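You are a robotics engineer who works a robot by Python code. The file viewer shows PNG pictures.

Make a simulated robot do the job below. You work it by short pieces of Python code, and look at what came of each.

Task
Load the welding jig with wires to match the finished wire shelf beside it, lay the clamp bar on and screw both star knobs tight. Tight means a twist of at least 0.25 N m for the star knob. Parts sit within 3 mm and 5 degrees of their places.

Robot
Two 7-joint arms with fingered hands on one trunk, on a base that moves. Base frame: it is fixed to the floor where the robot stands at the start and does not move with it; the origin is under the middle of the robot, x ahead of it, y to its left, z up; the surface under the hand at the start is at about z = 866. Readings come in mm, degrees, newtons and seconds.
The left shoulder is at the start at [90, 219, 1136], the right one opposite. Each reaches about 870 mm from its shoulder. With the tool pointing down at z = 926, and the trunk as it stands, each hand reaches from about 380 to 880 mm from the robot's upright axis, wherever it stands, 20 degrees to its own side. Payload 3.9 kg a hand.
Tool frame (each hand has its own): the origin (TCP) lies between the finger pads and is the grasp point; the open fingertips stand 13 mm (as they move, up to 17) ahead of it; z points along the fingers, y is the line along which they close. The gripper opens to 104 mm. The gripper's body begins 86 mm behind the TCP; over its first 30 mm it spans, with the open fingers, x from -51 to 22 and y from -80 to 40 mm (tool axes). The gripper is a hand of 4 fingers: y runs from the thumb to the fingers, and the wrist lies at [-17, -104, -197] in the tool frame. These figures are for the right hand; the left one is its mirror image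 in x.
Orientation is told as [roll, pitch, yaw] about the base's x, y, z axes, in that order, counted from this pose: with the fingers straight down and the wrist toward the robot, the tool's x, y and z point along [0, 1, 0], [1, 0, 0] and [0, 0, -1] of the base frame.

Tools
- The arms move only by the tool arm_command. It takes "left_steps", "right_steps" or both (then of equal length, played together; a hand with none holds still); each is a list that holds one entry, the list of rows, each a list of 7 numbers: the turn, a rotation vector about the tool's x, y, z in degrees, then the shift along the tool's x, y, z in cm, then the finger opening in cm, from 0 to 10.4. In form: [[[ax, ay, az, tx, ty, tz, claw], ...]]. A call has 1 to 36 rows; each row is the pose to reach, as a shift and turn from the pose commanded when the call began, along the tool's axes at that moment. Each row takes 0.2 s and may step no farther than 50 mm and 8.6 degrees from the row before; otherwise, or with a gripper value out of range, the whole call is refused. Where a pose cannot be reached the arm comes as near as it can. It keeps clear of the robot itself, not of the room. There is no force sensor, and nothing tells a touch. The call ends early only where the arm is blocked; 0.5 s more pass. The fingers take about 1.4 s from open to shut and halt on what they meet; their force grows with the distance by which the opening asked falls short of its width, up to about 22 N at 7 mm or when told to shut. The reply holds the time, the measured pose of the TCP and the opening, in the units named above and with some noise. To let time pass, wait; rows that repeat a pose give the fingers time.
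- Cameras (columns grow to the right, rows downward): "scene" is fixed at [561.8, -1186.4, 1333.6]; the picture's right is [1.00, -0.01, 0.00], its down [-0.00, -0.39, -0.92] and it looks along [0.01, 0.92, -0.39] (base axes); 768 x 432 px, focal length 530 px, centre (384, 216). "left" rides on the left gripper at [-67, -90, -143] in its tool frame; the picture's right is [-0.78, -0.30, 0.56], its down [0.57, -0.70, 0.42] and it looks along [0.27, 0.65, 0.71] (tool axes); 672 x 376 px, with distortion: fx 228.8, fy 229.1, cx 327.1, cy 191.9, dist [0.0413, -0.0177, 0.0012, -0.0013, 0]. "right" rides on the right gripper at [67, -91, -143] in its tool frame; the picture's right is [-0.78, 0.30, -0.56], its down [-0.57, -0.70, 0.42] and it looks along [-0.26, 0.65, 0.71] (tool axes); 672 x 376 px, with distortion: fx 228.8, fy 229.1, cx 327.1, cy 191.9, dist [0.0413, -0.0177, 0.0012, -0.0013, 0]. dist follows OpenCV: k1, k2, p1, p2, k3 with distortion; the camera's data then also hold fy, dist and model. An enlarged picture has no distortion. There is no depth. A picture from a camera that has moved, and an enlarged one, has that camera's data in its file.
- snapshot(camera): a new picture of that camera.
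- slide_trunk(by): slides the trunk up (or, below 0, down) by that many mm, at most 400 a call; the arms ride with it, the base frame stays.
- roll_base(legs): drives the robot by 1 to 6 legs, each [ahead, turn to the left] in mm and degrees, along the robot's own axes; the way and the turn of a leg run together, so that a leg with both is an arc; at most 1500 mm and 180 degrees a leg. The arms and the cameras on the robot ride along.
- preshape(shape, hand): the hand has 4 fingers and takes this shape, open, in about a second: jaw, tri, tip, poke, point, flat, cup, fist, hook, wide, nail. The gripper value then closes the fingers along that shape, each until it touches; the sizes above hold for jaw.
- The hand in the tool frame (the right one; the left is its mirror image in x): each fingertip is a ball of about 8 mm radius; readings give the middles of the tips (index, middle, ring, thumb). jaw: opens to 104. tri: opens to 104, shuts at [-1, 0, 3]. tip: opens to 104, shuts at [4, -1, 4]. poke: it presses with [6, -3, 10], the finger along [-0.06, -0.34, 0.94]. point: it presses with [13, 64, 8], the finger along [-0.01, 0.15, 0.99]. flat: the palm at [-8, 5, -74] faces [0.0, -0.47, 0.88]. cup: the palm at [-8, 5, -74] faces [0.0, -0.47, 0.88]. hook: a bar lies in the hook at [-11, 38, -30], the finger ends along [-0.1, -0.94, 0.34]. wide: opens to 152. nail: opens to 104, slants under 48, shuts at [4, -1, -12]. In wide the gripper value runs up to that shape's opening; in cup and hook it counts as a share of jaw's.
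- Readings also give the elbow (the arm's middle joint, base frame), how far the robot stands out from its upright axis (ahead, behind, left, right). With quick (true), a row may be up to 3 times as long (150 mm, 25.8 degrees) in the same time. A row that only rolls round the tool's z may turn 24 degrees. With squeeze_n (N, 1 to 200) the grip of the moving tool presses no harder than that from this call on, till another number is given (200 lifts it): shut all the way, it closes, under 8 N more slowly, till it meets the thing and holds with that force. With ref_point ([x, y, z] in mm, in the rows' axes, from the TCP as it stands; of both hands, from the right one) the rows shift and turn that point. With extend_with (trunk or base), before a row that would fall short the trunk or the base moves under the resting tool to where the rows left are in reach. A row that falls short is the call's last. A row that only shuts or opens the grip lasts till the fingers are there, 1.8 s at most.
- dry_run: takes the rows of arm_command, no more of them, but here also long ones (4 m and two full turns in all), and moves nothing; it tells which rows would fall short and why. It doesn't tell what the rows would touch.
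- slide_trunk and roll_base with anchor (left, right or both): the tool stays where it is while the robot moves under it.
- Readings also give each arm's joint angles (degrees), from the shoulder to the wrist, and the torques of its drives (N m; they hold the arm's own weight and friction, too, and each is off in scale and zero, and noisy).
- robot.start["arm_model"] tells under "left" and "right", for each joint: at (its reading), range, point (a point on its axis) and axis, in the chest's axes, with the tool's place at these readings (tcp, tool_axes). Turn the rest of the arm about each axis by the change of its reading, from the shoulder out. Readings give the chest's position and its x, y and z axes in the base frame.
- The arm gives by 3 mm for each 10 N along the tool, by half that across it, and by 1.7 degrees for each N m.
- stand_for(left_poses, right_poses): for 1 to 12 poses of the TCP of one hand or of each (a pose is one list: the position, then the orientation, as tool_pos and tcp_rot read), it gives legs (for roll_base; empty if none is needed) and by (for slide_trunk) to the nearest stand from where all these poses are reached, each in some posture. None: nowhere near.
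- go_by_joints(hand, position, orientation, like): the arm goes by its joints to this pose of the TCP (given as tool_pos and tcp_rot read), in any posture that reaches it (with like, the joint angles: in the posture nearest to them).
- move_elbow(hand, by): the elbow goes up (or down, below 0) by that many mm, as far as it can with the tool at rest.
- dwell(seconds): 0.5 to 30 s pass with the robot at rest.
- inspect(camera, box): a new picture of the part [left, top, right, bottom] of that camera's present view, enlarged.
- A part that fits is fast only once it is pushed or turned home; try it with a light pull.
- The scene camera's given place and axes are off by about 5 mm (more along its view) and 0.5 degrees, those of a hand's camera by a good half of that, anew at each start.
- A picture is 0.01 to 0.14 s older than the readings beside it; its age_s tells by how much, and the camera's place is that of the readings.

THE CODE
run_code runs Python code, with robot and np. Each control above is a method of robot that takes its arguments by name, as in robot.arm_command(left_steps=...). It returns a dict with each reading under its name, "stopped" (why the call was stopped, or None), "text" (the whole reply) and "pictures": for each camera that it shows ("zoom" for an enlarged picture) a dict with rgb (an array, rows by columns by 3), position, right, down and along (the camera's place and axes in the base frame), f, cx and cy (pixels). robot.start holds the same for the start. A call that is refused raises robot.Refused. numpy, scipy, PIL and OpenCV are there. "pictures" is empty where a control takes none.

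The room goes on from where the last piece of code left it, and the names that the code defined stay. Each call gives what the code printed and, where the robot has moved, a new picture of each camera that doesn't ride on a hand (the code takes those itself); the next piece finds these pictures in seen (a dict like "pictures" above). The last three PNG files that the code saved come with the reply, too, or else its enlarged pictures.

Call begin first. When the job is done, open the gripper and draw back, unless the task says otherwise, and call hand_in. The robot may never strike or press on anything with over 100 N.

Request:
begin()

```text
The code runs in /workdir/runs/start0.
clock: 0.0
left_tool_pos: [497.2, 97.2, 1165.2]
left_tcp_rot: [0.0, 0.0, 0.0]
left_gripper_width: 103.8
left_shape: jaw
left_fingertips: [[-12.0, 59.3, 3.0], [11.0, 60.4, 4.2], [34.8, 60.5, 0.1], [-0.6, -60.4, 1.7]]
left_joint angles: [74.1, 53.8, -29.7, 126.2, 70.7, -115.2, 72.2]
left_joint torques: [10.38, 4.99, 6.97, -1.08, -0.79, 0.2, 0.04]
left_elbow: [328.1, 385.6, 1143.7]
right_tool_pos: [524.0, -307.1, 1212.9]
right_tcp_rot: [-0.1, 0.0, -0.1]
right_gripper_width: 103.4
right_shape: jaw
right_fingertips: [[12.3, 58.5, 3.2], [-11.1, 59.8, 3.6], [-34.9, 58.6, 1.2], [-0.6, -60.1, 0.4]]
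right_joint angles: [59.8, 84.0, -13.4, 114.3, 85.8, -100.3, 42.3]
right_joint torques: [14.02, 5.46, 7.44, -1.42, -0.88, 0.41, 0.14]
right_elbow: [207.8, -482.2, 1174.4]
trunk travel left (down, up): [-575.0, 365.0]
robot x, y, heading: [1.8, 1.4, -0.0]
stands out: [600.0, 235.0, 461.0, 556.0]
chest position: [-0.2, -0.3, 1122.2]
chest axes: [[1.0, 0.0, -0.0002], [0.0, 1.0, 0.0001], [0.0002, -0.0001, 1.0]]
at 0 s; pictures: scene
```

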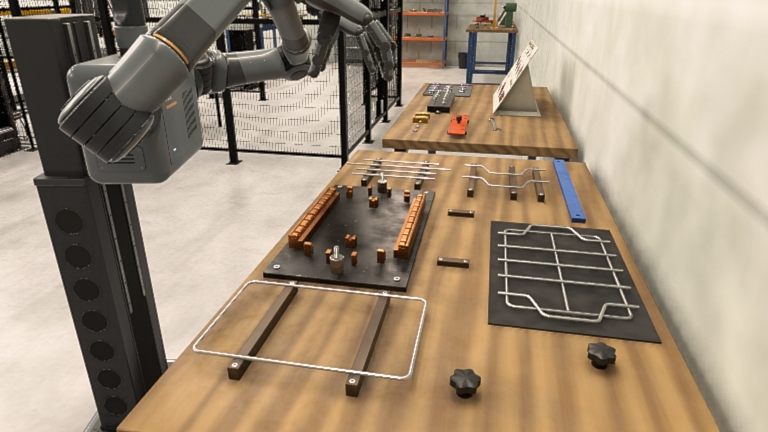

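```python
from PIL import Image
import numpy as np, json
print(robot.start.keys())
print(robot.start['arm_model'])
for k,v in robot.start['pictures'].items(): print(k,{a:b for a,b in v.items() if a!='rgb'})
def save(p,name): Image.fromarray(p['rgb']).save(name)
r=robot.snapshot(camera='left'); save(r['pictures']['left'],'l.png'); print({a:b for a,b in r['pictures']['left'].items() if a!='rgb'})
r=robot.snapshot(camera='right'); save(r['pictures']['right'],'r.png'); print({a:b for a,b in r['pictures']['right'].items() if a!='rgb'})
r=robot.inspect(camera='scene',box=[240,140,480,300]); save(r['pictures']['zoom'],'z.png');print({a:b for a,b in r['pictures']['zoom'].items() if a!='rgb'})
print(r['text'])
```

```text
dict_keys(['stopped', 'text', 'clock', 'left_tool_pos', 'left_tcp_rot', 'left_gripper_width', 'left_shape', 'left_fingertips', 'left_joint angles', 'left_joint torques', 'left_elbow', 'right_tool_pos', 'right_tcp_rot', 'right_gripper_width', 'right_shape', 'right_fingertips', 'right_joint angles', 'right_joint torques', 'right_elbow', 'trunk travel left (down, up)', 'robot x, y, heading', 'stands out', 'chest position', 'chest axes', 'pictures', 'arm_model'])
{'left': {'at': [74.05, 53.77, -29.75, 126.23, 70.72, -115.17, 72.19], 'range': [[-66.0, 170.0], [-23.0, 147.0], [-147.0, 147.0], [2.0, 144.0], [-164.0, 164.0], [-115.0, 115.0], [-172.0, 172.0]], 'point': [[69.8, 153.6, 0.1], [89.5, 218.7, 14.3], [156.5, 273.8, 11.3], [328.4, 384.2, 22.3], [352.4, 294.9, 87.3], [391.1, 114.0, 239.9], [424.2, 114.0, 195.9]], 'axis': [[0.0001, -0.9554, -0.2955], [0.2746, -0.2841, 0.9187], [-0.7721, -0.6345, 0.0345], [0.3614, -0.4831, -0.7975], [0.0348, 0.8617, -0.5063], [-0.7603, -0.306, -0.573], [-0.6019, -0.0001, 0.7986]], 'slides': [False, False, False, False, False, False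, False], 'tcp': [495.6, 97.2, 43.3], 'tool_axes': [[-0.0002, 1.0, -0.0001], [1.0, 0.0002, 0.0001], [0.0001, -0.0001, -1.0]]}, 'right': {'at': [59.76, 83.97, -13.37, 114.26, 85.76, -100.27, 42.27], 'range': [[-66.0, 170.0], [-23.0, 147.0], [-147.0, 147.0], [2.0, 144.0], [-164.0, 164.0], [-115.0, 115.0], [-172.0, 172.0]], 'point': [[69.8, -153.5, 0.1], [87.5, -220.0, 9.8], [117.1, -301.2, 17.0], [206.1, -481.8, 53.6], [275.3, -431.3, 127.4], [418.2, -323.4, 286.9], [451.3, -323.4, 243.0]], 'axis': [[-0.0001, -0.9553, 0.2956], [-0.5035, -0.2553, -0.8254], [0.3406, -0.9366, 0.082], [-0.6561, -0.1743, 0.7343], [0.4741, 0.6619, 0.5807], [0.5371, -0.74, 0.405], [0.602, 0.0, -0.7985]], 'slides': [False, False, False, False, False, False, False], 'tcp': [522.7, -306.6, 90.4], 'tool_axes': [[0.0, 1.0, 0.0], [1.0, 0.0, 0.0002], [0.0002, 0.0, -1.0]]}}
scene {'position': array([  561.8, -1186.4,  1333.6]), 'right': array([ 1.    , -0.0085,  0.    ]), 'down': array([-0.0034, -0.3947, -0.9188]), 'along': array([ 0.0078,  0.9188, -0.3947]), 'f': 530.2, 'cx': 384.0, 'cy': 216.0, 'age_s': 0.025}
right {'position': array([ 432.6, -239.2, 1354.7]), 'right': array([ 0.296 , -0.7758,  0.5573]), 'down': array([-0.7014, -0.5725, -0.4246]), 'along': array([ 0.6484, -0.2652, -0.7136]), 'f': 228.8, 'cx': 327.1, 'cy': 191.9, 'fy': 229.1, 'dist': array([ 0.0413, -0.0177,  0.0012, -0.0013,  0.    ]), 'model': 'radial', 'age_s': 0.021}
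left {'position': array([ 406. ,   32.2, 1308.8]), 'right': array([-0.296 , -0.7767, -0.5561]), 'down': array([-0.7016,  0.5718, -0.4252]), 'along': array([ 0.6482,  0.2643, -0.7142]), 'f': 228.8, 'cx': 327.1, 'cy': 191.9, 'fy': 229.1, 'dist': array([ 0.0413, -0.0177,  0.0012, -0.0013,  0.    ]), 'model': 'radial', 'age_s': 0.044}
{'position': array([ 406. ,   32.2, 1308.8]), 'right': array([-0.296 , -0.7767, -0.5561]), 'down': array([-0.7016,  0.5718, -0.4252]), 'along': array([ 0.6482,  0.2643, -0.7142]), 'f': 228.8, 'cx': 327.1, 'cy': 191.9, 'fy': 229.1, 'dist': array([ 0.0413, -0.0177,  0.0012, -0.0013,  0.    ]), 'model': 'radial', 'age_s': 0.044}
{'position': array([ 432.6, -239.2, 1354.7]), 'right': array([ 0.296 , -0.7758,  0.5573]), 'down': array([-0.7014, -0.5725, -0.4246]), 'along': array([ 0.6484, -0.2652, -0.7136]), 'f': 228.8, 'cx': 327.1, 'cy': 191.9, 'fy': 229.1, 'dist': array([ 0.0413, -0.0177,  0.0012, -0.0013,  0.    ]), 'model': 'radial', 'age_s': 0.021}
{'position': array([  561.8, -1186.4,  1333.6]), 'right': array([ 1.    , -0.0085,  0.    ]), 'down': array([-0.0034, -0.3947, -0.9188]), 'along': array([ 0.0078,  0.9188, -0.3947]), 'f': 1431.5, 'cx': 448.8, 'cy': 205.2, 'age_s': 0.025}
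2.70 times; it has an f, cx and cy of its own
at 0 s; pictures: l.png, r.png, z.png
```

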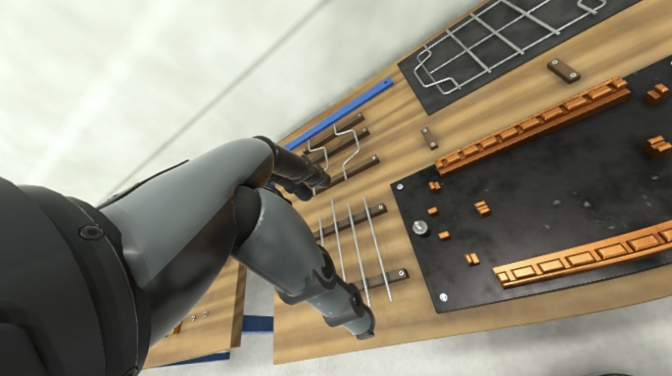

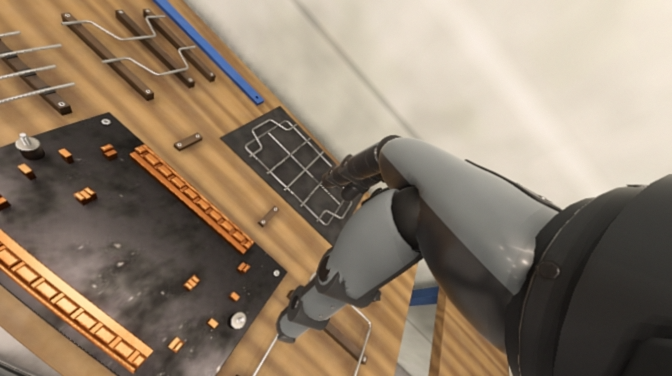

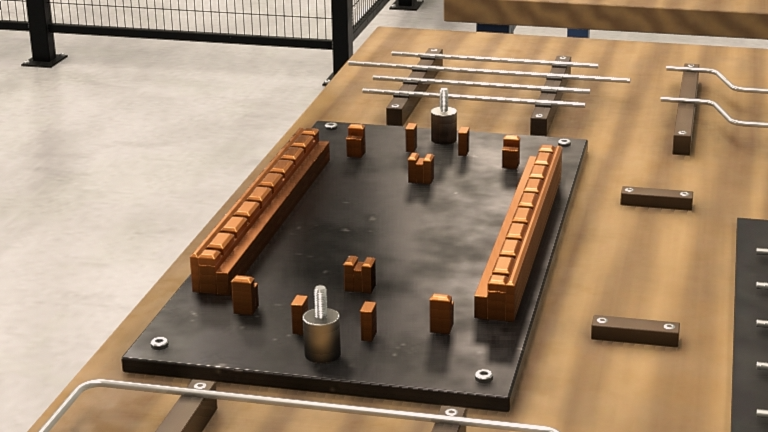

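```python
Z={}
def zoom(cam,box,name):
    r=robot.inspect(camera=cam,box=box); p=r['pictures']['zoom']; save(p,name); Z[name]=p; return p
zoom('scene',[470,210,680,350],'z1.png')
zoom('scene',[340,145,600,235],'z2.png')
zoom('scene',[180,265,450,415],'z3.png')
```

```text
at 0 s; pictures: z1.png, z2.png, z3.png
```

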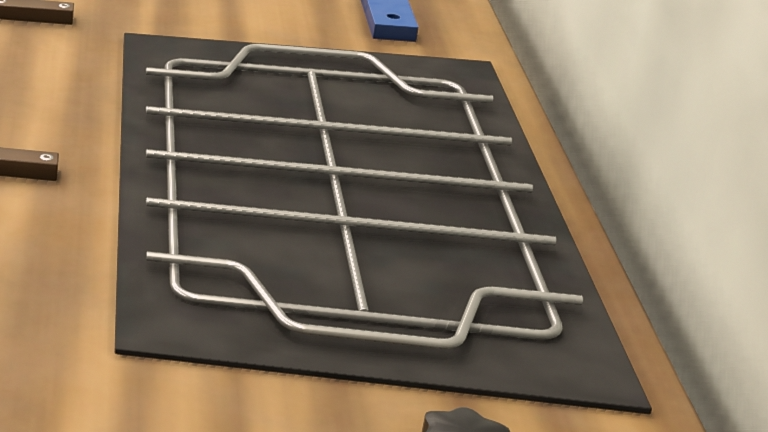

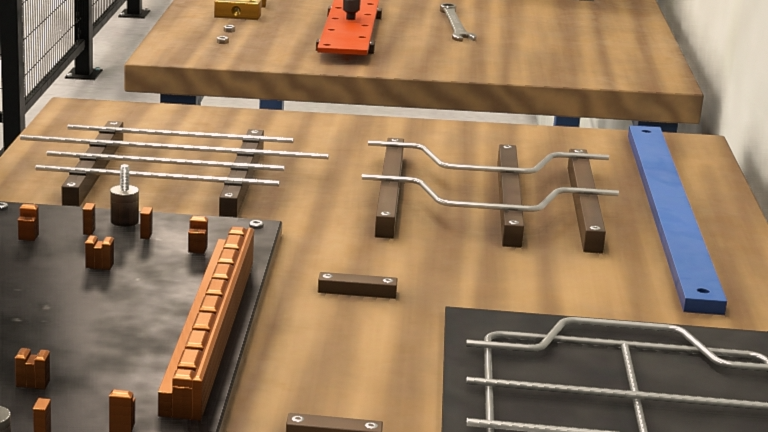

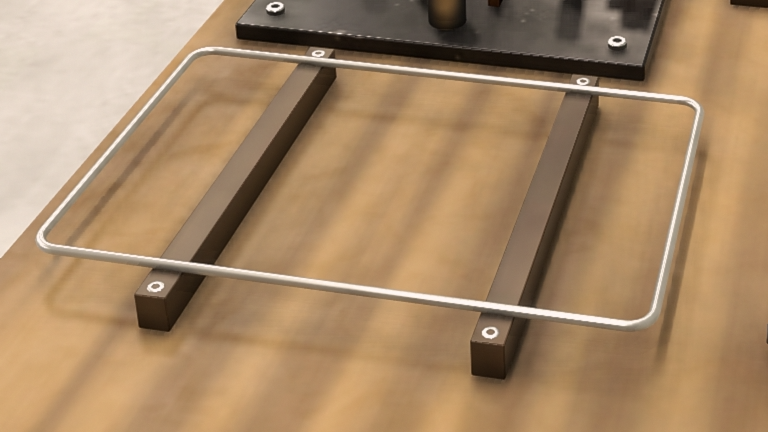

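```python
import cv2, time
from scipy.spatial.transform import Rotation as Rot
np.set_printoptions(precision=1,suppress=True,linewidth=160)
R0=np.array([[0,1,0],[1,0,0],[0,0,-1.]]).T
def Rof(rpy): return Rot.from_euler('xyz',rpy,degrees=True).as_matrix()@R0
def rpyof(R): return Rot.from_matrix(R@R0.T).as_euler('xyz',degrees=True)
def camR(p):
    M=np.array([p['right'],p['down'],p['along']],float); u,s,vt=np.linalg.svd(M); return u@vt
def Kof(p): return np.array([[p['f'],0,p['cx']],[0,p.get('fy',p['f']),p['cy']],[0,0,1.]])
def proj(p,X):
    X=np.asarray(X,float); c=(X-p['position'])@camR(p).T
    x=c[...,0]/c[...,2]; y=c[...,1]/c[...,2]
    if 'dist' in p:
        k1,k2,p1,p2,k3=p['dist']; r2=x*x+y*y; g=1+k1*r2+k2*r2*r2+k3*r2**3
        x,y=x*g+2*p1*x*y+p2*(r2+2*x*x), y*g+p1*(r2+2*y*y)+2*p2*x*y
    return np.stack([p['f']*x+p['cx'],p.get('fy',p['f'])*y+p['cy']],-1)
def ray(p,uv):
    uv=np.array(uv,float).reshape(1,1,2)
    n=cv2.undistortPointsIter(uv,Kof(p),np.array(p.get('dist',np.zeros(5)),float),None,None,(3,50,1e-9)).ravel() if hasattr(cv2,'undistortPointsIter') else cv2.undistortPoints(uv,Kof(p),np.array(p.get('dist',np.zeros(5)),float)).ravel()
    d=camR(p).T@np.array([n[0],n[1],1]); return d/np.linalg.norm(d)
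def onz(p,uv,z):
    d=ray(p,uv); return p['position']+d*(z-p['position'][2])/d[2]
def tri(obs):
    A=np.zeros((3,3));b=np.zeros(3)
    for p,uv in obs:
        d=ray(p,uv);M=np.eye(3)-np.outer(d,d);A+=M;b+=M@p['position']
    X=np.linalg.solve(A,b); return X,[np.round(proj(p,X)-uv,1) for p,uv in obs]
def ortho(p,xr,yr,z,s=1.0,grid=50):
    # picture: up = +x, left = +y
    xs=np.arange(xr[1],xr[0],-1/s); ys=np.arange(yr[1],yr[0],-1/s)
    X,Y=np.meshgrid(xs,ys,indexing='ij'); P=np.stack([X,Y,np.full_like(X,z)],-1)
    uv=proj(p,P).astype(np.float32)
    c=(P-p['position'])@camR(p).T; bad=(c[...,2]<=0)|(np.hypot(c[...,0],c[...,1])>2.0*c[...,2])
    uv[bad]=-10
    im=cv2.remap(p['rgb'],uv[...,0],uv[...,1],cv2.INTER_CUBIC)
    if grid:
        for x in range(int(np.ceil(xr[0]/grid)*grid),int(xr[1]),grid):
            r=int(round((xr[1]-x)*s)); cv2.line(im,(0,r),(8,r),(0,255,0),1); cv2.putText(im,str(x),(10,r+4),0,0.38,(0,255,0),1)
            for y in range(int(np.ceil(yr[0]/grid)*grid),int(yr[1]),grid):
                cc=int(round((yr[1]-y)*s)); cv2.drawMarker(im,(cc,r),(0,255,0),cv2.MARKER_CROSS,5,1)
        for y in range(int(np.ceil(yr[0]/grid)*grid),int(yr[1]),grid):
            cc=int(round((yr[1]-y)*s)); cv2.putText(im,str(y),(cc-12,12),0,0.38,(0,255,0),1)
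    return im
def sv(im,name): Image.fromarray(im).save(name)
S0=robot.start['pictures']['scene']
L0=robot.snapshot(camera='left')['pictures']['left']; Rr0=robot.snapshot(camera='right')['pictures']['right']
sv(ortho(S0,(250,1000),(-650,500),880),'o1.png')
sv(ortho(L0,(250,1000),(-650,500),880),'o2.png')
sv(ortho(Rr0,(250,1000),(-650,500),880),'o3.png')
print(tri([(Z['z.png'] if 'z.png' in Z else S0,(336,247)),(Rr0,(237,320))]))
```

```text
(array([ 486.6, -345.7,  913.5]), [array([ 1.4, -0.2]), array([-0.7,  1.8])])
at 0 s; pictures: o1.png, o2.png, o3.png
```

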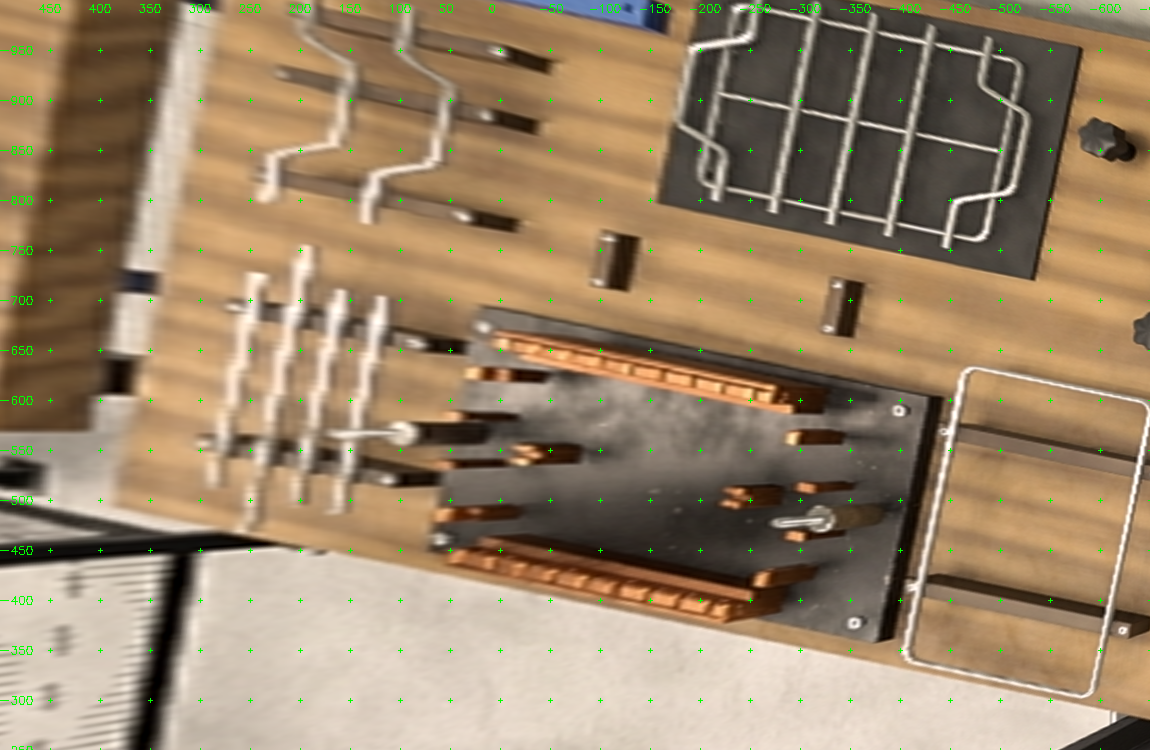

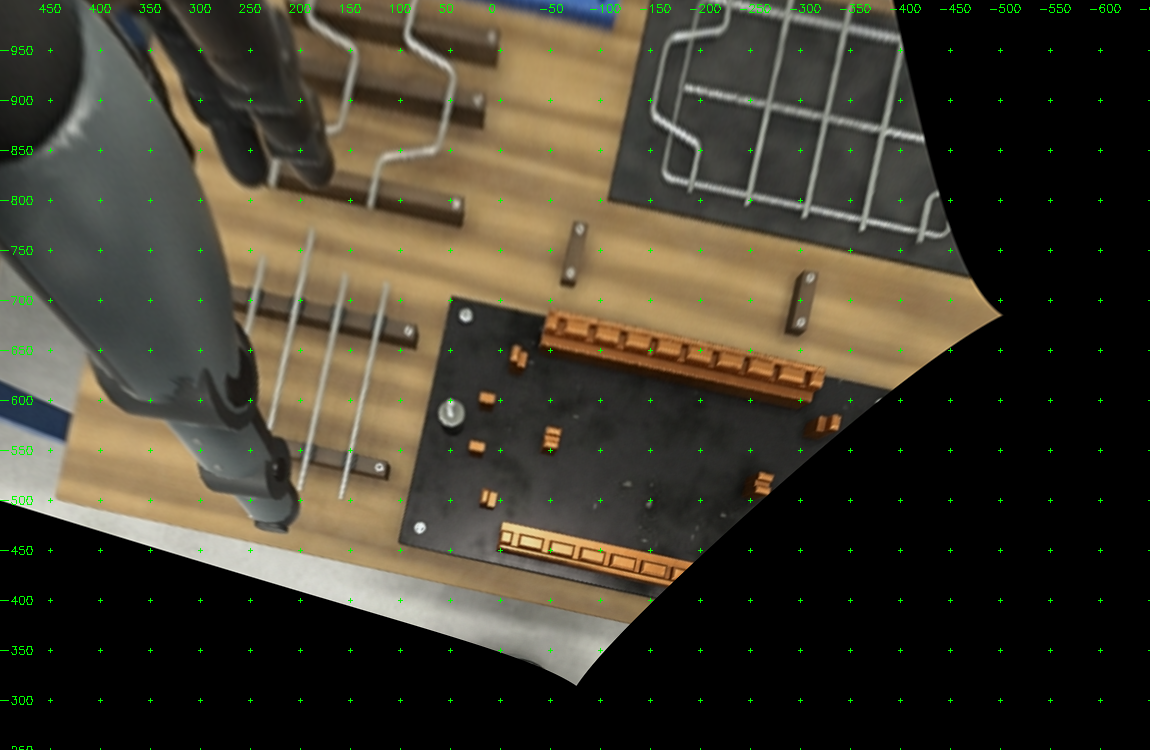

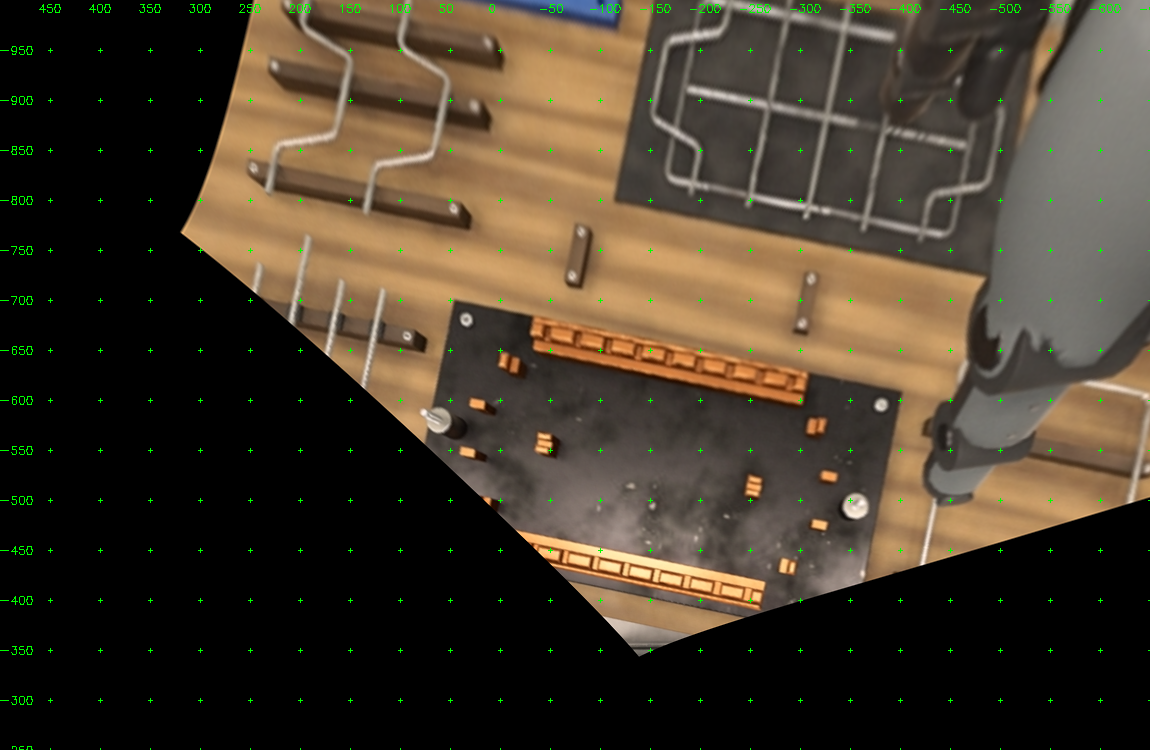

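```python
A=[]
for i in range(6):
    r=robot.dwell(seconds=0.5)
    A.append(np.r_[r['left_tool_pos'],r['left_tcp_rot'],r['right_tool_pos'],r['right_tcp_rot'],r['robot x, y, heading']])
A=np.array(A); np.set_printoptions(precision=2); print(A.mean(0)); print(A.std(0))
for i in range(4):
    r=robot.snapshot(camera='left'); p=r['pictures']['left']; print(p['position'],p['along'],r.keys())
print(r['text'])
```

```text
[ 497.2    97.2  1165.2     0.      0.      0.    523.9  -307.08 1212.9    -0.1     0.     -0.1     1.8     1.4     0.  ]
[0.   0.   0.   0.   0.   0.   0.   0.04 0.   0.   0.   0.   0.   0.   0.  ]
[ 405.9   32.2 1308.8] [ 0.65  0.26 -0.71] dict_keys(['stopped', 'text', 'taken', 'pictures'])
[ 405.9   32.2 1308.8] [ 0.65  0.26 -0.71] dict_keys(['stopped', 'text', 'taken', 'pictures'])
[ 405.9   32.2 1308.8] [ 0.65  0.26 -0.71] dict_keys(['stopped', 'text', 'taken', 'pictures'])
[ 405.9   32.2 1308.8] [ 0.65  0.26 -0.71] dict_keys(['stopped', 'text', 'taken', 'pictures'])
taken
at 3 s; pictures: scene
```

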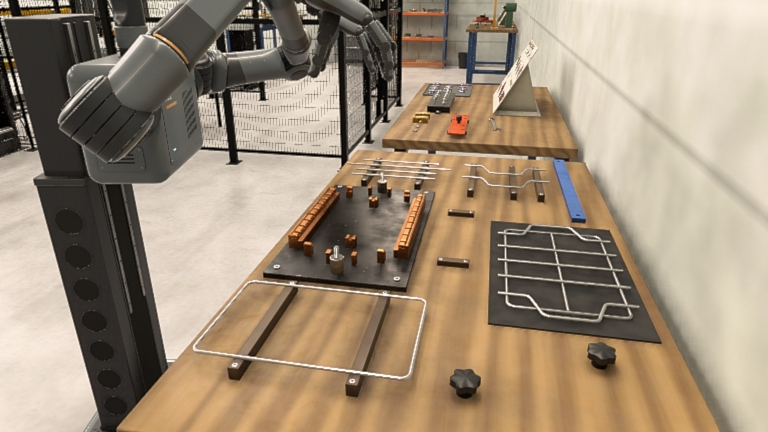

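```python
src='''
from scipy.spatial.transform import Slerp
last={}
CMD={}
GRIP={'left':10.4,'right':10.4}
def upd(r):
    global last
    if 'left_tool_pos' in r: last=r
    return r
def meas(h): return np.array(last[h+'_tool_pos'],float),Rof(last[h+'_tcp_rot'])
def sync(h=None):
    for k in ([h] if h else ['left','right']): CMD[k]=meas(k)
def ang(Ra,Rb): return np.degrees(Rot.from_matrix(Ra.T@Rb).magnitude())
def row(h,p,R,g):
    p0,Ra=CMD[h]
    return list(np.degrees(Rot.from_matrix(Ra.T@R).as_rotvec()))+list(Ra.T@(np.asarray(p)-p0)/10)+[float(g)]
def interp(p0,Ra,p1,Rb,n):
    rv=Rot.from_matrix(Ra.T@Rb).as_rotvec()
    return [(p0+(p1-p0)*i/n,Ra@Rot.from_rotvec(rv*i/n).as_matrix()) for i in range(1,n+1)]
def nsteps(p0,Ra,p1,Rb,mm,deg): return max(1,int(np.ceil(max(np.linalg.norm(p1-p0)/mm,ang(Ra,Rb)/deg)-1e-6)))
def status(hs=('left','right')):
    for h in hs:
        p,R=meas(h); print(h,'pos',p,'uv',toB(p),'rpy',last[h+'_tcp_rot'],'w',last[h+'_gripper_width'],'err',p-CMD[h][0],'%.1f deg'%ang(R,CMD[h][1]),'q',last[h+'_joint angles'])
def play(paths,verbose=True,**kw):
    # paths: hand -> list of (p,R,g)
    n=len(next(iter(paths.values()))); ok=True
    for s in range(0,n,36):
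        args={h+'_steps':[[row(h,*x) for x in P[s:s+36]]] for h,P in paths.items()}
        r=upd(robot.arm_command(**args,**kw))
        for h,P in paths.items():
            x=P[s:s+36][-1]; CMD[h]=(np.array(x[0],float),x[1]); GRIP[h]=x[2]
        bad=[h for h in paths if np.linalg.norm(meas(h)[0]-CMD[h][0])>8 or ang(meas(h)[1],CMD[h][1])>4]
        if r['stopped'] or bad:
            print('!! STOP',r['stopped'],bad); print(r['text'][:600]); status(paths.keys()); ok=False
            for h in paths: sync(h)
            break
    if verbose and ok: status(paths.keys())
    return ok
def asR(R): return np.array(R) if np.ndim(R)==2 else Rof(R)
def mkpath(h,wps,g=None,mm=35,deg=7):
    p0,Ra=CMD[h]; P=[]; g=GRIP[h] if g is None else g
    for p1,Rb in wps:
        p1=p0 if p1 is None else np.array(p1,float); Rb=Ra if Rb is None else asR(Rb)
        P+=[(a,b,g) for a,b in interp(p0,Ra,p1,Rb,nsteps(p0,Ra,p1,Rb,mm,deg))]; p0,Ra=p1,Rb
    return P
def move(h,p=None,R=None,g=None,mm=35,deg=7,**kw): return play({h:mkpath(h,[(p,R)],g,mm,deg)},**kw)
def moves(h,wps,g=None,mm=35,deg=7,**kw): return play({h:mkpath(h,wps,g,mm,deg)},**kw)
def rel(h,d,**kw): return move(h,CMD[h][0]+np.array(d,float),None,**kw)
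def grip(h,g,n=1,**kw): return play({h:[(CMD[h][0],CMD[h][1],g)]*n},**kw)
def dry(h,wps):
    P=mkpath(h,wps,None,200,45); r=robot.dry_run(**{h+'_steps':[[row(h,*x) for x in P]]}); return r['text']
TH=-11.9
def Rz(a): return Rot.from_euler('z',a,degrees=True).as_matrix()
def toB(p): return np.asarray(p,float)@Rz(TH)
def B(u,v,z): return Rz(TH)@np.array([u,v,z],float)
def RB(yaw=0,pitch=0,roll=0): return Rz(TH)@Rof([roll,pitch,yaw])
def snap(h,name=None):
    p=robot.snapshot(camera=h)['pictures'][h]
    if h!='scene': p['tool']=meas(h); p['hand']=h
    if name: save(p,name); Z[name]=p
    return p
def zoom(cam,box,name=None):
    r=robot.inspect(camera=cam,box=[int(round(b)) for b in box]); p=r['pictures']['zoom']
    if cam!='scene': p['tool']=meas(cam); p['hand']=cam
    if name: save(p,name); Z[name]=p
    return p
'''
open('h1.py','w').write(src); exec(src)
r=upd(robot.roll_base(legs=[[0,-11.9]])); print(r['text']); sync(); status()
```

```text
clock: 4.8
left_tool_pos: [504.8, -4.1, 1165.1]
left_tcp_rot: [0.0, 0.1, -11.8]
left_gripper_width: 103.8
left_shape: jaw
left_fingertips: [[-12.0, 59.3, 3.0], [11.0, 60.4, 4.2], [34.8, 60.5, 0.1], [-0.6, -60.4, 1.7]]
left_joint angles: [74.1, 53.7, -29.8, 126.2, 70.7, -115.2, 72.2]
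left_joint torques: [10.19, 5.6, 7.09, -0.72, -0.74, 0.12, 0.02]
left_elbow: [400.5, 306.2, 1143.1]
right_tool_pos: [450.6, -405.1, 1212.3]
right_tcp_rot: [0.0, 0.0, -11.7]
right_gripper_width: 103.4
right_shape: jaw
right_fingertips: [[12.3, 58.5, 3.2], [-11.1, 59.8, 3.6], [-34.7, 59.4, -0.2], [-0.6, -60.1, 0.4]]
right_joint angles: [59.6, 84.0, -13.3, 114.3, 85.8, -100.2, 42.3]
right_joint torques: [13.16, 5.56, 7.41, -1.73, -0.89, 0.43, 0.12]
right_elbow: [103.9, -514.4, 1174.5]
trunk travel left (down, up): [-575.0, 365.0]
robot x, y, heading: [1.0, -1.1, -11.8]
stands out: [600.0, 241.0, 461.0, 556.0]
chest position: [0.0, -0.1, 1122.2]
chest axes: [[0.9792, -0.2027, -0.0003], [0.2027, 0.9792, -0.0002], [0.0003, 0.0001, 1.0]]
left pos [ 504.8   -4.1 1165.1] uv [ 494.8   100.08 1165.1 ] rpy [0.0, 0.1, -11.8] w 103.8 err [0. 0. 0.] 0.0 deg q [74.1, 53.7, -29.8, 126.2, 70.7, -115.2, 72.2]
right pos [ 450.6 -405.1 1212.3] uv [ 524.45 -303.48 1212.3 ] rpy [0.0, 0.0, -11.7] w 103.4 err [0. 0. 0.] 0.0 deg q [59.6, 84.0, -13.3, 114.3, 85.8, -100.2, 42.3]
at 5 s; pictures: scene
```

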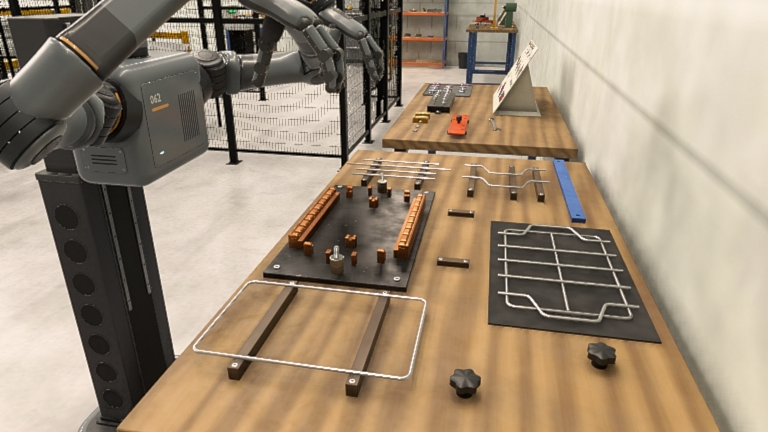

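```python
print(dry('right',[(B(600,-260,1050),RB())]))
print(dry('left',[(B(600,190,1050),RB())]))
move('right',B(600,-260,1050),RB()); move('left',B(600,190,1050),RB())
a=snap('right','r1.png'); b=snap('left','l1.png')
```

```text
every row is in reach
right fingertips at the last pose, as now bent (base frame): [[593.0, -380.0, 1047.0], [589.0, -402.0, 1046.0], [584.0, -426.0, 1050.0], [474.0, -367.0, 1049.0]]
every row is in reach
left fingertips at the last pose, as now bent (base frame): [[682.0, 37.0, 1048.0], [688.0, 60.0, 1047.0], [693.0, 83.0, 1051.0], [568.0, 73.0, 1050.0]]
right pos [ 531.9 -380.6 1049.9] uv [ 598.95 -262.74 1049.9 ] rpy [0.0, 0.0, -11.7] w 103.6 err [-1.59 -2.47 -0.1 ] 0.2 deg q [48.4, 73.4, -27.8, 117.0, 64.6, -84.4, 47.8]
left pos [ 626.4   61.5 1050.5] uv [ 600.26  189.34 1050.5 ] rpy [0.0, 0.2, -11.8] w 103.8 err [ 0.12 -0.69  0.5 ] 0.2 deg q [63.0, 68.9, -42.3, 117.3, 63.8, -86.1, 58.0]
at 8 s; pictures: scene, r1.png, l1.png
```

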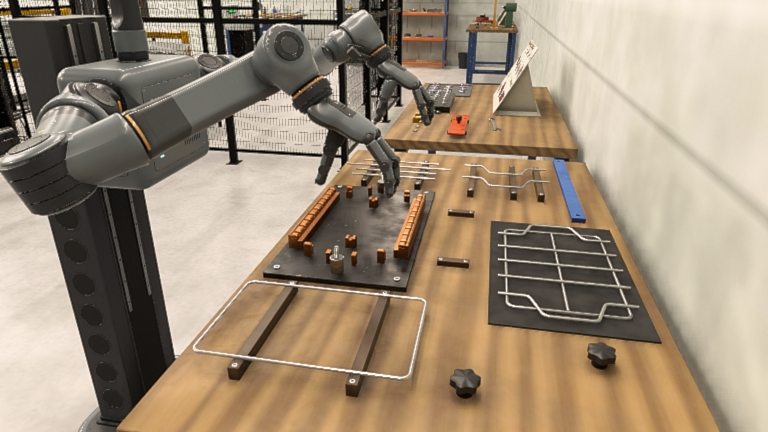

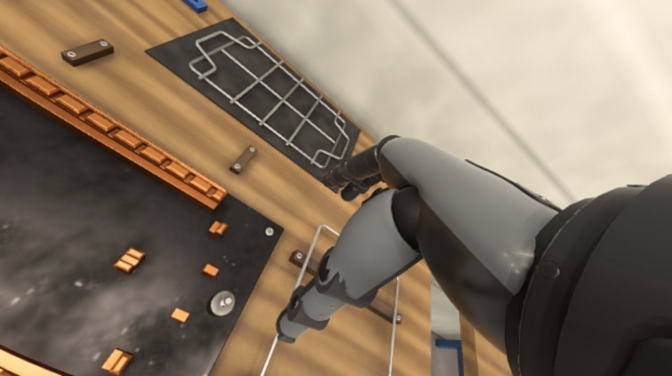

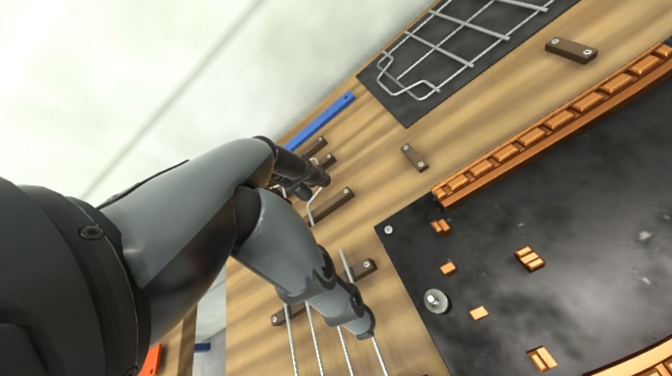

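```python
src='''
def zat(cam,X,k=3,name=None,base=None):
    p=base or snap(cam); uv=proj(p,X); H,W=p['rgb'].shape[:2]; w,h=W/k,H/k
    l=np.clip(uv[0]-w/2,0,W-w); t=np.clip(uv[1]-h/2,0,H-h)
    return zoom(cam,[l,t,l+w,t+h],name)
def orthoB(p,ur,vr,z,s=2.0,grid=20,lab=True):
    us=ur[1]-np.arange(int((ur[1]-ur[0])*s))/s; vs=vr[1]-np.arange(int((vr[1]-vr[0])*s))/s
    U,V=np.meshgrid(us,vs,indexing='ij'); P=np.stack([U,V,np.full_like(U,z)],-1)@Rz(TH).T
    uv=proj(p,P).astype(np.float32)
    c=(P-p['position'])@camR(p).T; bad=(c[...,2]<=0)|(np.hypot(c[...,0],c[...,1])>2.0*c[...,2]); uv[bad]=-10
    im=cv2.remap(p['rgb'],uv[...,0],uv[...,1],cv2.INTER_CUBIC)
    if grid: gridB(im,ur,vr,s,grid)
    return im
def gridB(im,ur,vr,s,grid):
    for x in range(int(np.ceil(ur[0]/grid)*grid),int(ur[1]),grid):
        r=int(round((ur[1]-x)*s)); cv2.putText(im,str(x),(1,r+4),0,0.38,(0,255,0),1)
        for y in range(int(np.ceil(vr[0]/grid)*grid),int(vr[1]),grid):
            cc=int(round((vr[1]-y)*s)); cv2.drawMarker(im,(cc,r),(0,255,0),cv2.MARKER_CROSS,4,1)
    for y in range(int(np.ceil(vr[0]/grid)*grid),int(vr[1]),grid):
        cc=int(round((vr[1]-y)*s)); cv2.putText(im,str(y),(cc-14,12),0,0.38,(0,255,0),1)
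def camtool(p):
    t,R=p['tool']; return R.T@(p['position']-t), R.T@camR(p).T
'''
open('h2.py','w').write(src); exec(src)
for p in (a,b): print(camtool(p))
zat('right',B(560,-190,880),2.5,'za.png'); zat('right',B(660,-130,880),3,'zb.png'); zat('left',B(560,120,880),2.5,'zc.png')
for n in('za.png','zb.png','zc.png'): print(Z[n]['rgb'].shape,Z[n]['f'],camtool(Z[n]))
```

```text
(array([  67.63,  -90.6 , -142.5 ]), array([[-0.78, -0.57, -0.26],
       [ 0.3 , -0.7 ,  0.65],
       [-0.56,  0.42,  0.71]]))
(array([ -65.47,  -89.9 , -142.39]), array([[-0.78,  0.57,  0.26],
       [-0.29, -0.7 ,  0.65],
       [ 0.56,  0.43,  0.71]]))
(378, 672, 3) 583.0 (array([  67.63,  -90.6 , -142.5 ]), array([[-0.78, -0.57, -0.26],
       [ 0.3 , -0.7 ,  0.65],
       [-0.56,  0.42,  0.71]]))
(378, 672, 3) 694.6 (array([  67.63,  -90.6 , -142.5 ]), array([[-0.78, -0.57, -0.26],
       [ 0.3 , -0.7 ,  0.65],
       [-0.56,  0.42,  0.71]]))
(378, 672, 3) 576.2 (array([ -65.47,  -89.9 , -142.39]), array([[-0.78,  0.57,  0.26],
       [-0.29, -0.7 ,  0.65],
       [ 0.56,  0.43,  0.71]]))
at 8 s; pictures: za.png, zb.png, zc.png
```

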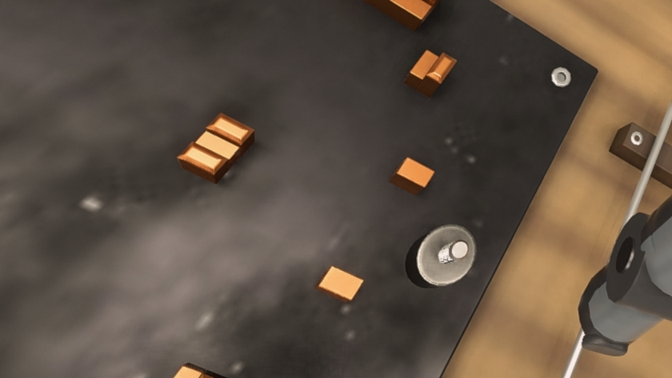

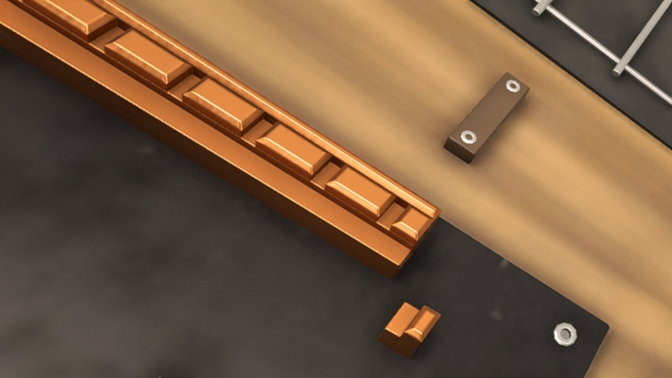

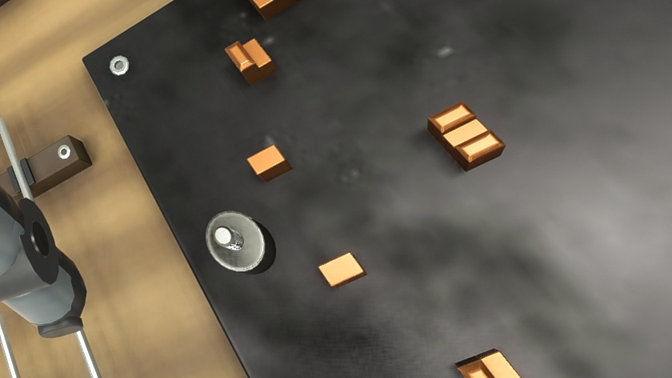

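```python
def pr(n,t): print(n,toB(t[0]),t[1])
pr('plate far right',tri([(a,(269,231)),(Rr0,(276,273)),(S0,(397,279))]))
pr('plate far left',tri([(b,(388,229)),(L0,(400,187)),(Rr0,(106,121))]))
pr('blk L1',tri([(a,(72,54)),(b,(408,150)),(Rr0,(180,145))]))
pr('blk R near',tri([(a,(237,166)),(b,(556,41)),(L0,(554,66))]))
pr('blk R near',tri([(a,(237,166)),(b,(588,53))]))
pr('stud R',tri([(Z['za.png'],(459,249)),(S0,(336,247))]))
pr('stud L',tri([(Z['zc.png'],(222,235)),(S0,(382,173))]))
sv(orthoB(a,(400,800),(-300,250),866,2,50),'o1.png');sv(orthoB(b,(400,800),(-300,250),866,2,50),'o2.png')
```

```text
plate far right [ 662.15 -252.78  871.82] [array([-0.8,  2.1]), array([-0.2,  0.9]), array([ 2.7, -1.1])]
plate far left [662.09 174.85 879.41] [array([0.9, 1.3]), array([-0.1, -0.3]), array([ 0.8, -0.6])]
blk L1 [734.02  79.91 883.35] [array([ 3.3, -8. ]), array([10.5,  9.2]), array([ 3.2, -3.9])]
blk R near [ 756.97 -152.19  872.51] [array([  6.7, -12.1]), array([7.7, 7.1]), array([3.7, 3.5])]
blk R near [ 729.15 -156.95  872.15] [array([-0.2,  0.3]), array([-0.3, -0.4])]
stud R [ 550.92 -244.88  917.49] [array([-2.5, 10.4]), array([ 2.2, -0.3])]
stud L [550.99 165.1  919.25] [array([12.3, 12.4]), array([ 2.4, -0.5])]
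at 8 s; pictures: o1.png, o2.png
```

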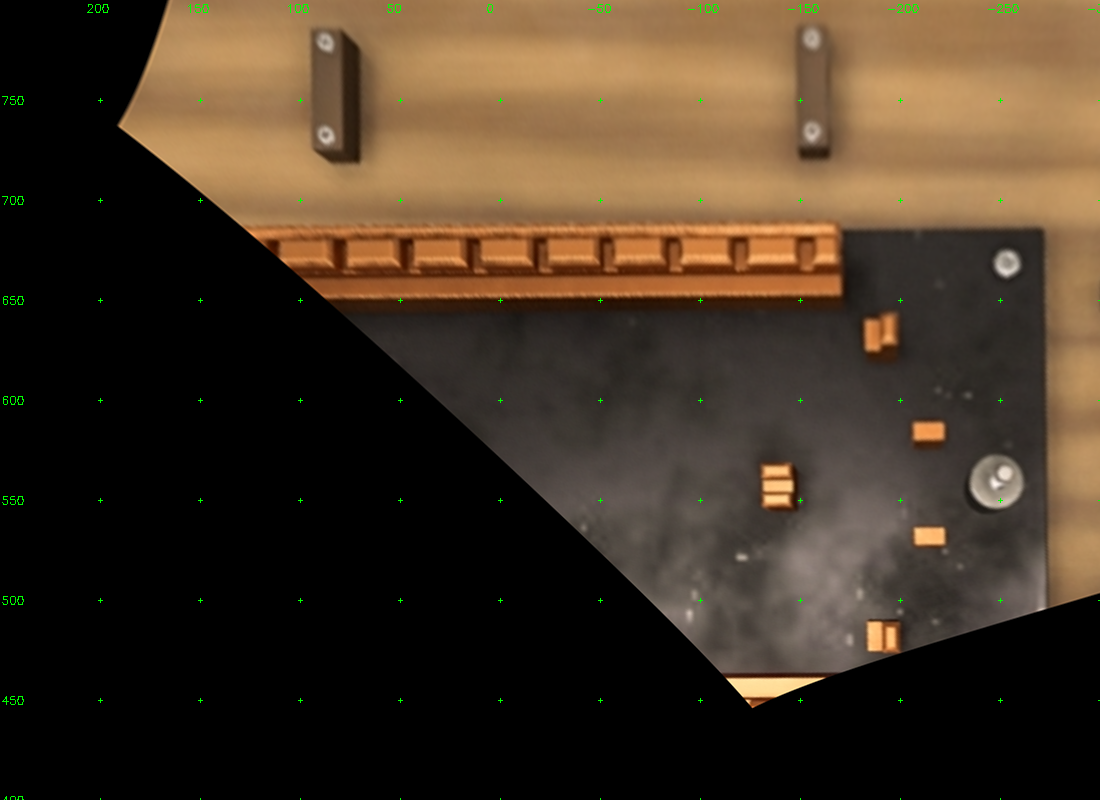

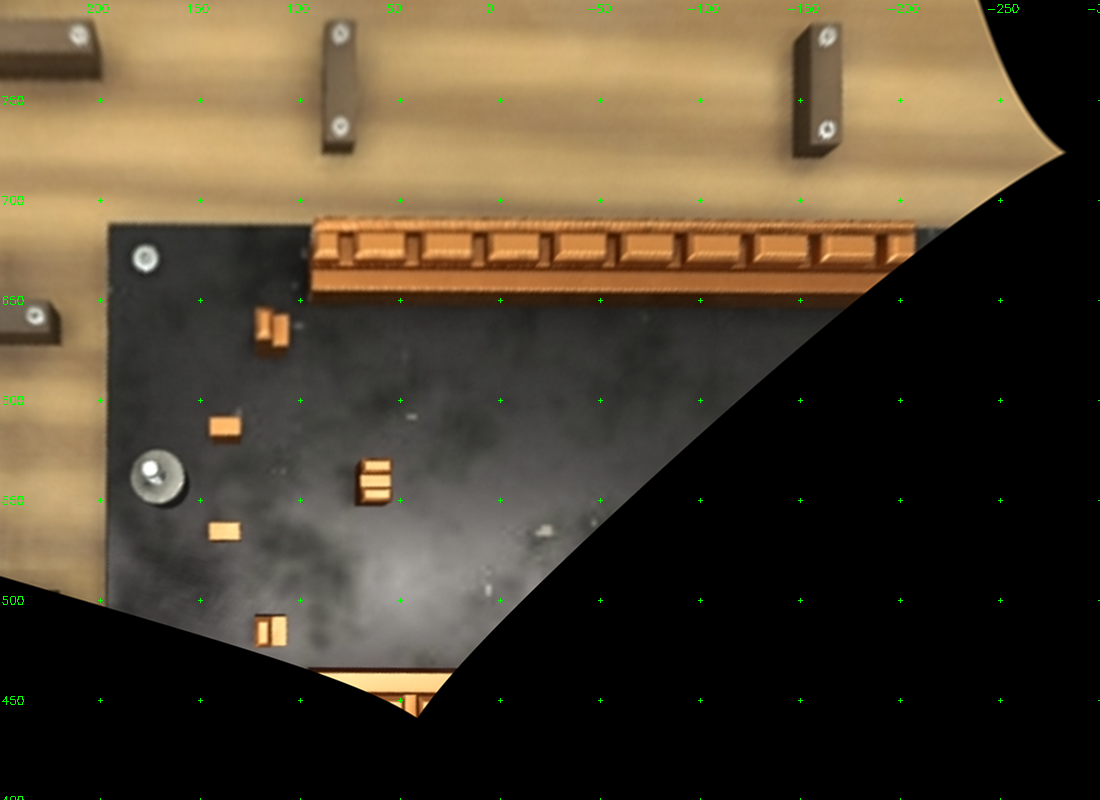

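```python
src='''
from scipy import ndimage as ndi
HM={'right':np.array([(318,180),(345,150),(390,128),(470,150),(560,195),(600,180),(672,165),(672,376),(495,376),(420,280),(350,320),(295,350),(268,335),(300,270),(335,225),(335,205)]),
    'left':np.array([(0,170),(90,195),(190,150),(255,128),(300,148),(338,175),(320,205),(330,245),(375,300),(385,335),(360,348),(270,305),(235,275),(150,376),(0,376)])}
def visible(p,X,m=14):
    c=(X-p['position'])@camR(p).T
    if c[2]<=0 or np.hypot(c[0],c[1])>1.9*c[2]: return False
    uv=proj(p,X); H,W=p['rgb'].shape[:2]
    if not(m<uv[0]<W-m and m<uv[1]<H-m): return False
    if 'hand' in p and cv2.pointPolygonTest(HM[p['hand']].astype(np.float32),(float(uv[0]),float(uv[1])),True)>-m*0.7: return False
    return True
def findscrew(p,Xb,rad,win=14,s=6):
    ur=(Xb[0]-win,Xb[0]+win); vr=(Xb[1]-win,Xb[1]+win)
    im=orthoB(p,ur,vr,Xb[2],s,0).astype(np.float32)
    g=im.min(2)
    n=int((rad+1.5)*s); yy,xx=np.mgrid[-n:n+1,-n:n+1]; rr=np.hypot(xx,yy)/s
    sm=lambda x: 1/(1+np.exp(-x/0.25))
    T=sm(rad-rr)*(1-0.45*sm(rad*0.45-rr))
    M=(rr<=rad+1.5).astype(np.float32)
    res=cv2.matchTemplate(g,T.astype(np.float32),cv2.TM_CCOEFF_NORMED,mask=M); res=np.nan_to_num(res,nan=0,posinf=0,neginf=0)
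    i,j=np.unravel_index(res.argmax(),res.shape); sc=res[i,j]
    if 0<i<res.shape[0]-1 and 0<j<res.shape[1]-1:
        di=0.5*(res[i-1,j]-res[i+1,j])/(res[i-1,j]-2*sc+res[i+1,j]); dj=0.5*(res[i,j-1]-res[i,j+1])/(res[i,j-1]-2*sc+res[i,j+1])
    else: di=dj=0; sc=0
    u=ur[1]-(i+di+n)/s; v=vr[1]-(j+dj+n)/s
    vis=im.astype(np.uint8).copy(); cv2.circle(vis,(int(round(j+dj+n)),int(round(i+di+n))),int(rad*s),(255,0,0),1); cv2.putText(vis,'%.2f'%sc,(2,12),0,0.4,(0,255,0),1)
    return proj(p,B(u,v,Xb[2])),sc,vis
def sheet(ims,name,cols=8):
    if not ims: return
    h=max(i.shape[0] for i in ims); w=max(i.shape[1] for i in ims); rows=(len(ims)+cols-1)//cols
    S=np.zeros((rows*h,min(cols,len(ims))*w,3),np.uint8)
    for k,i in enumerate(ims): S[k//cols*h:k//cols*h+i.shape[0],k%cols*w:k%cols*w+i.shape[1]]=i
    sv(S,name)
VIEWS=[]
def observe(cam,names=None,thr=0.8,win=14,maxd=620):
    p=snap(cam); V={'cam':cam,'p':p,'obs':{}}; ims=[]
    for n,(Xb,rad) in LM.items():
        if names and n not in names: continue
        X=B(*Xb)
        if not visible(p,X) or (cam!='scene' and np.linalg.norm(X-p['position'])>maxd): continue
        z=zat(cam,X,5,base=p); uv,sc,vis=findscrew(z,Xb,rad,win); cv2.putText(vis,n,(2,vis.shape[0]-4),0,0.4,(0,255,0),1); ims.append(vis)
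        if sc>thr:
            d=camR(p)@ray(z,uv); V['obs'][n]=d/d[2]
    VIEWS.append(V); return V,ims
'''
open('h3.py','w').write(src); exec(src)
LM={'PFR':((664,-252,868),6.3),'PFL':((665,175,868),6.3),'PNR':((440,-252,868),6.3),'PNL':((440,175,868),6.3),
'BRn':((729,-157,872),4.3),'BRf':((775,-157,872),4.3),'BLn':((729,82,872),4.3),'BLf':((775,82,872),4.3),
'SfR':((637,227,880),4.3),'C1R':((772,204,880),4.3)}
t=time.time()
V1,i1=observe('right'); V2,i2=observe('left'); print(time.time()-t)
sheet(i1+i2,'s.png',6)
sv(orthoB(Rr0,(380,1100),(-600,500),880,1,50),'o1.png');sv(orthoB(S0,(380,1100),(-600,500),880,1,50),'o2.png')
```

```text
11.179506301879883
at 8 s; pictures: s.png, o1.png, o2.png
```

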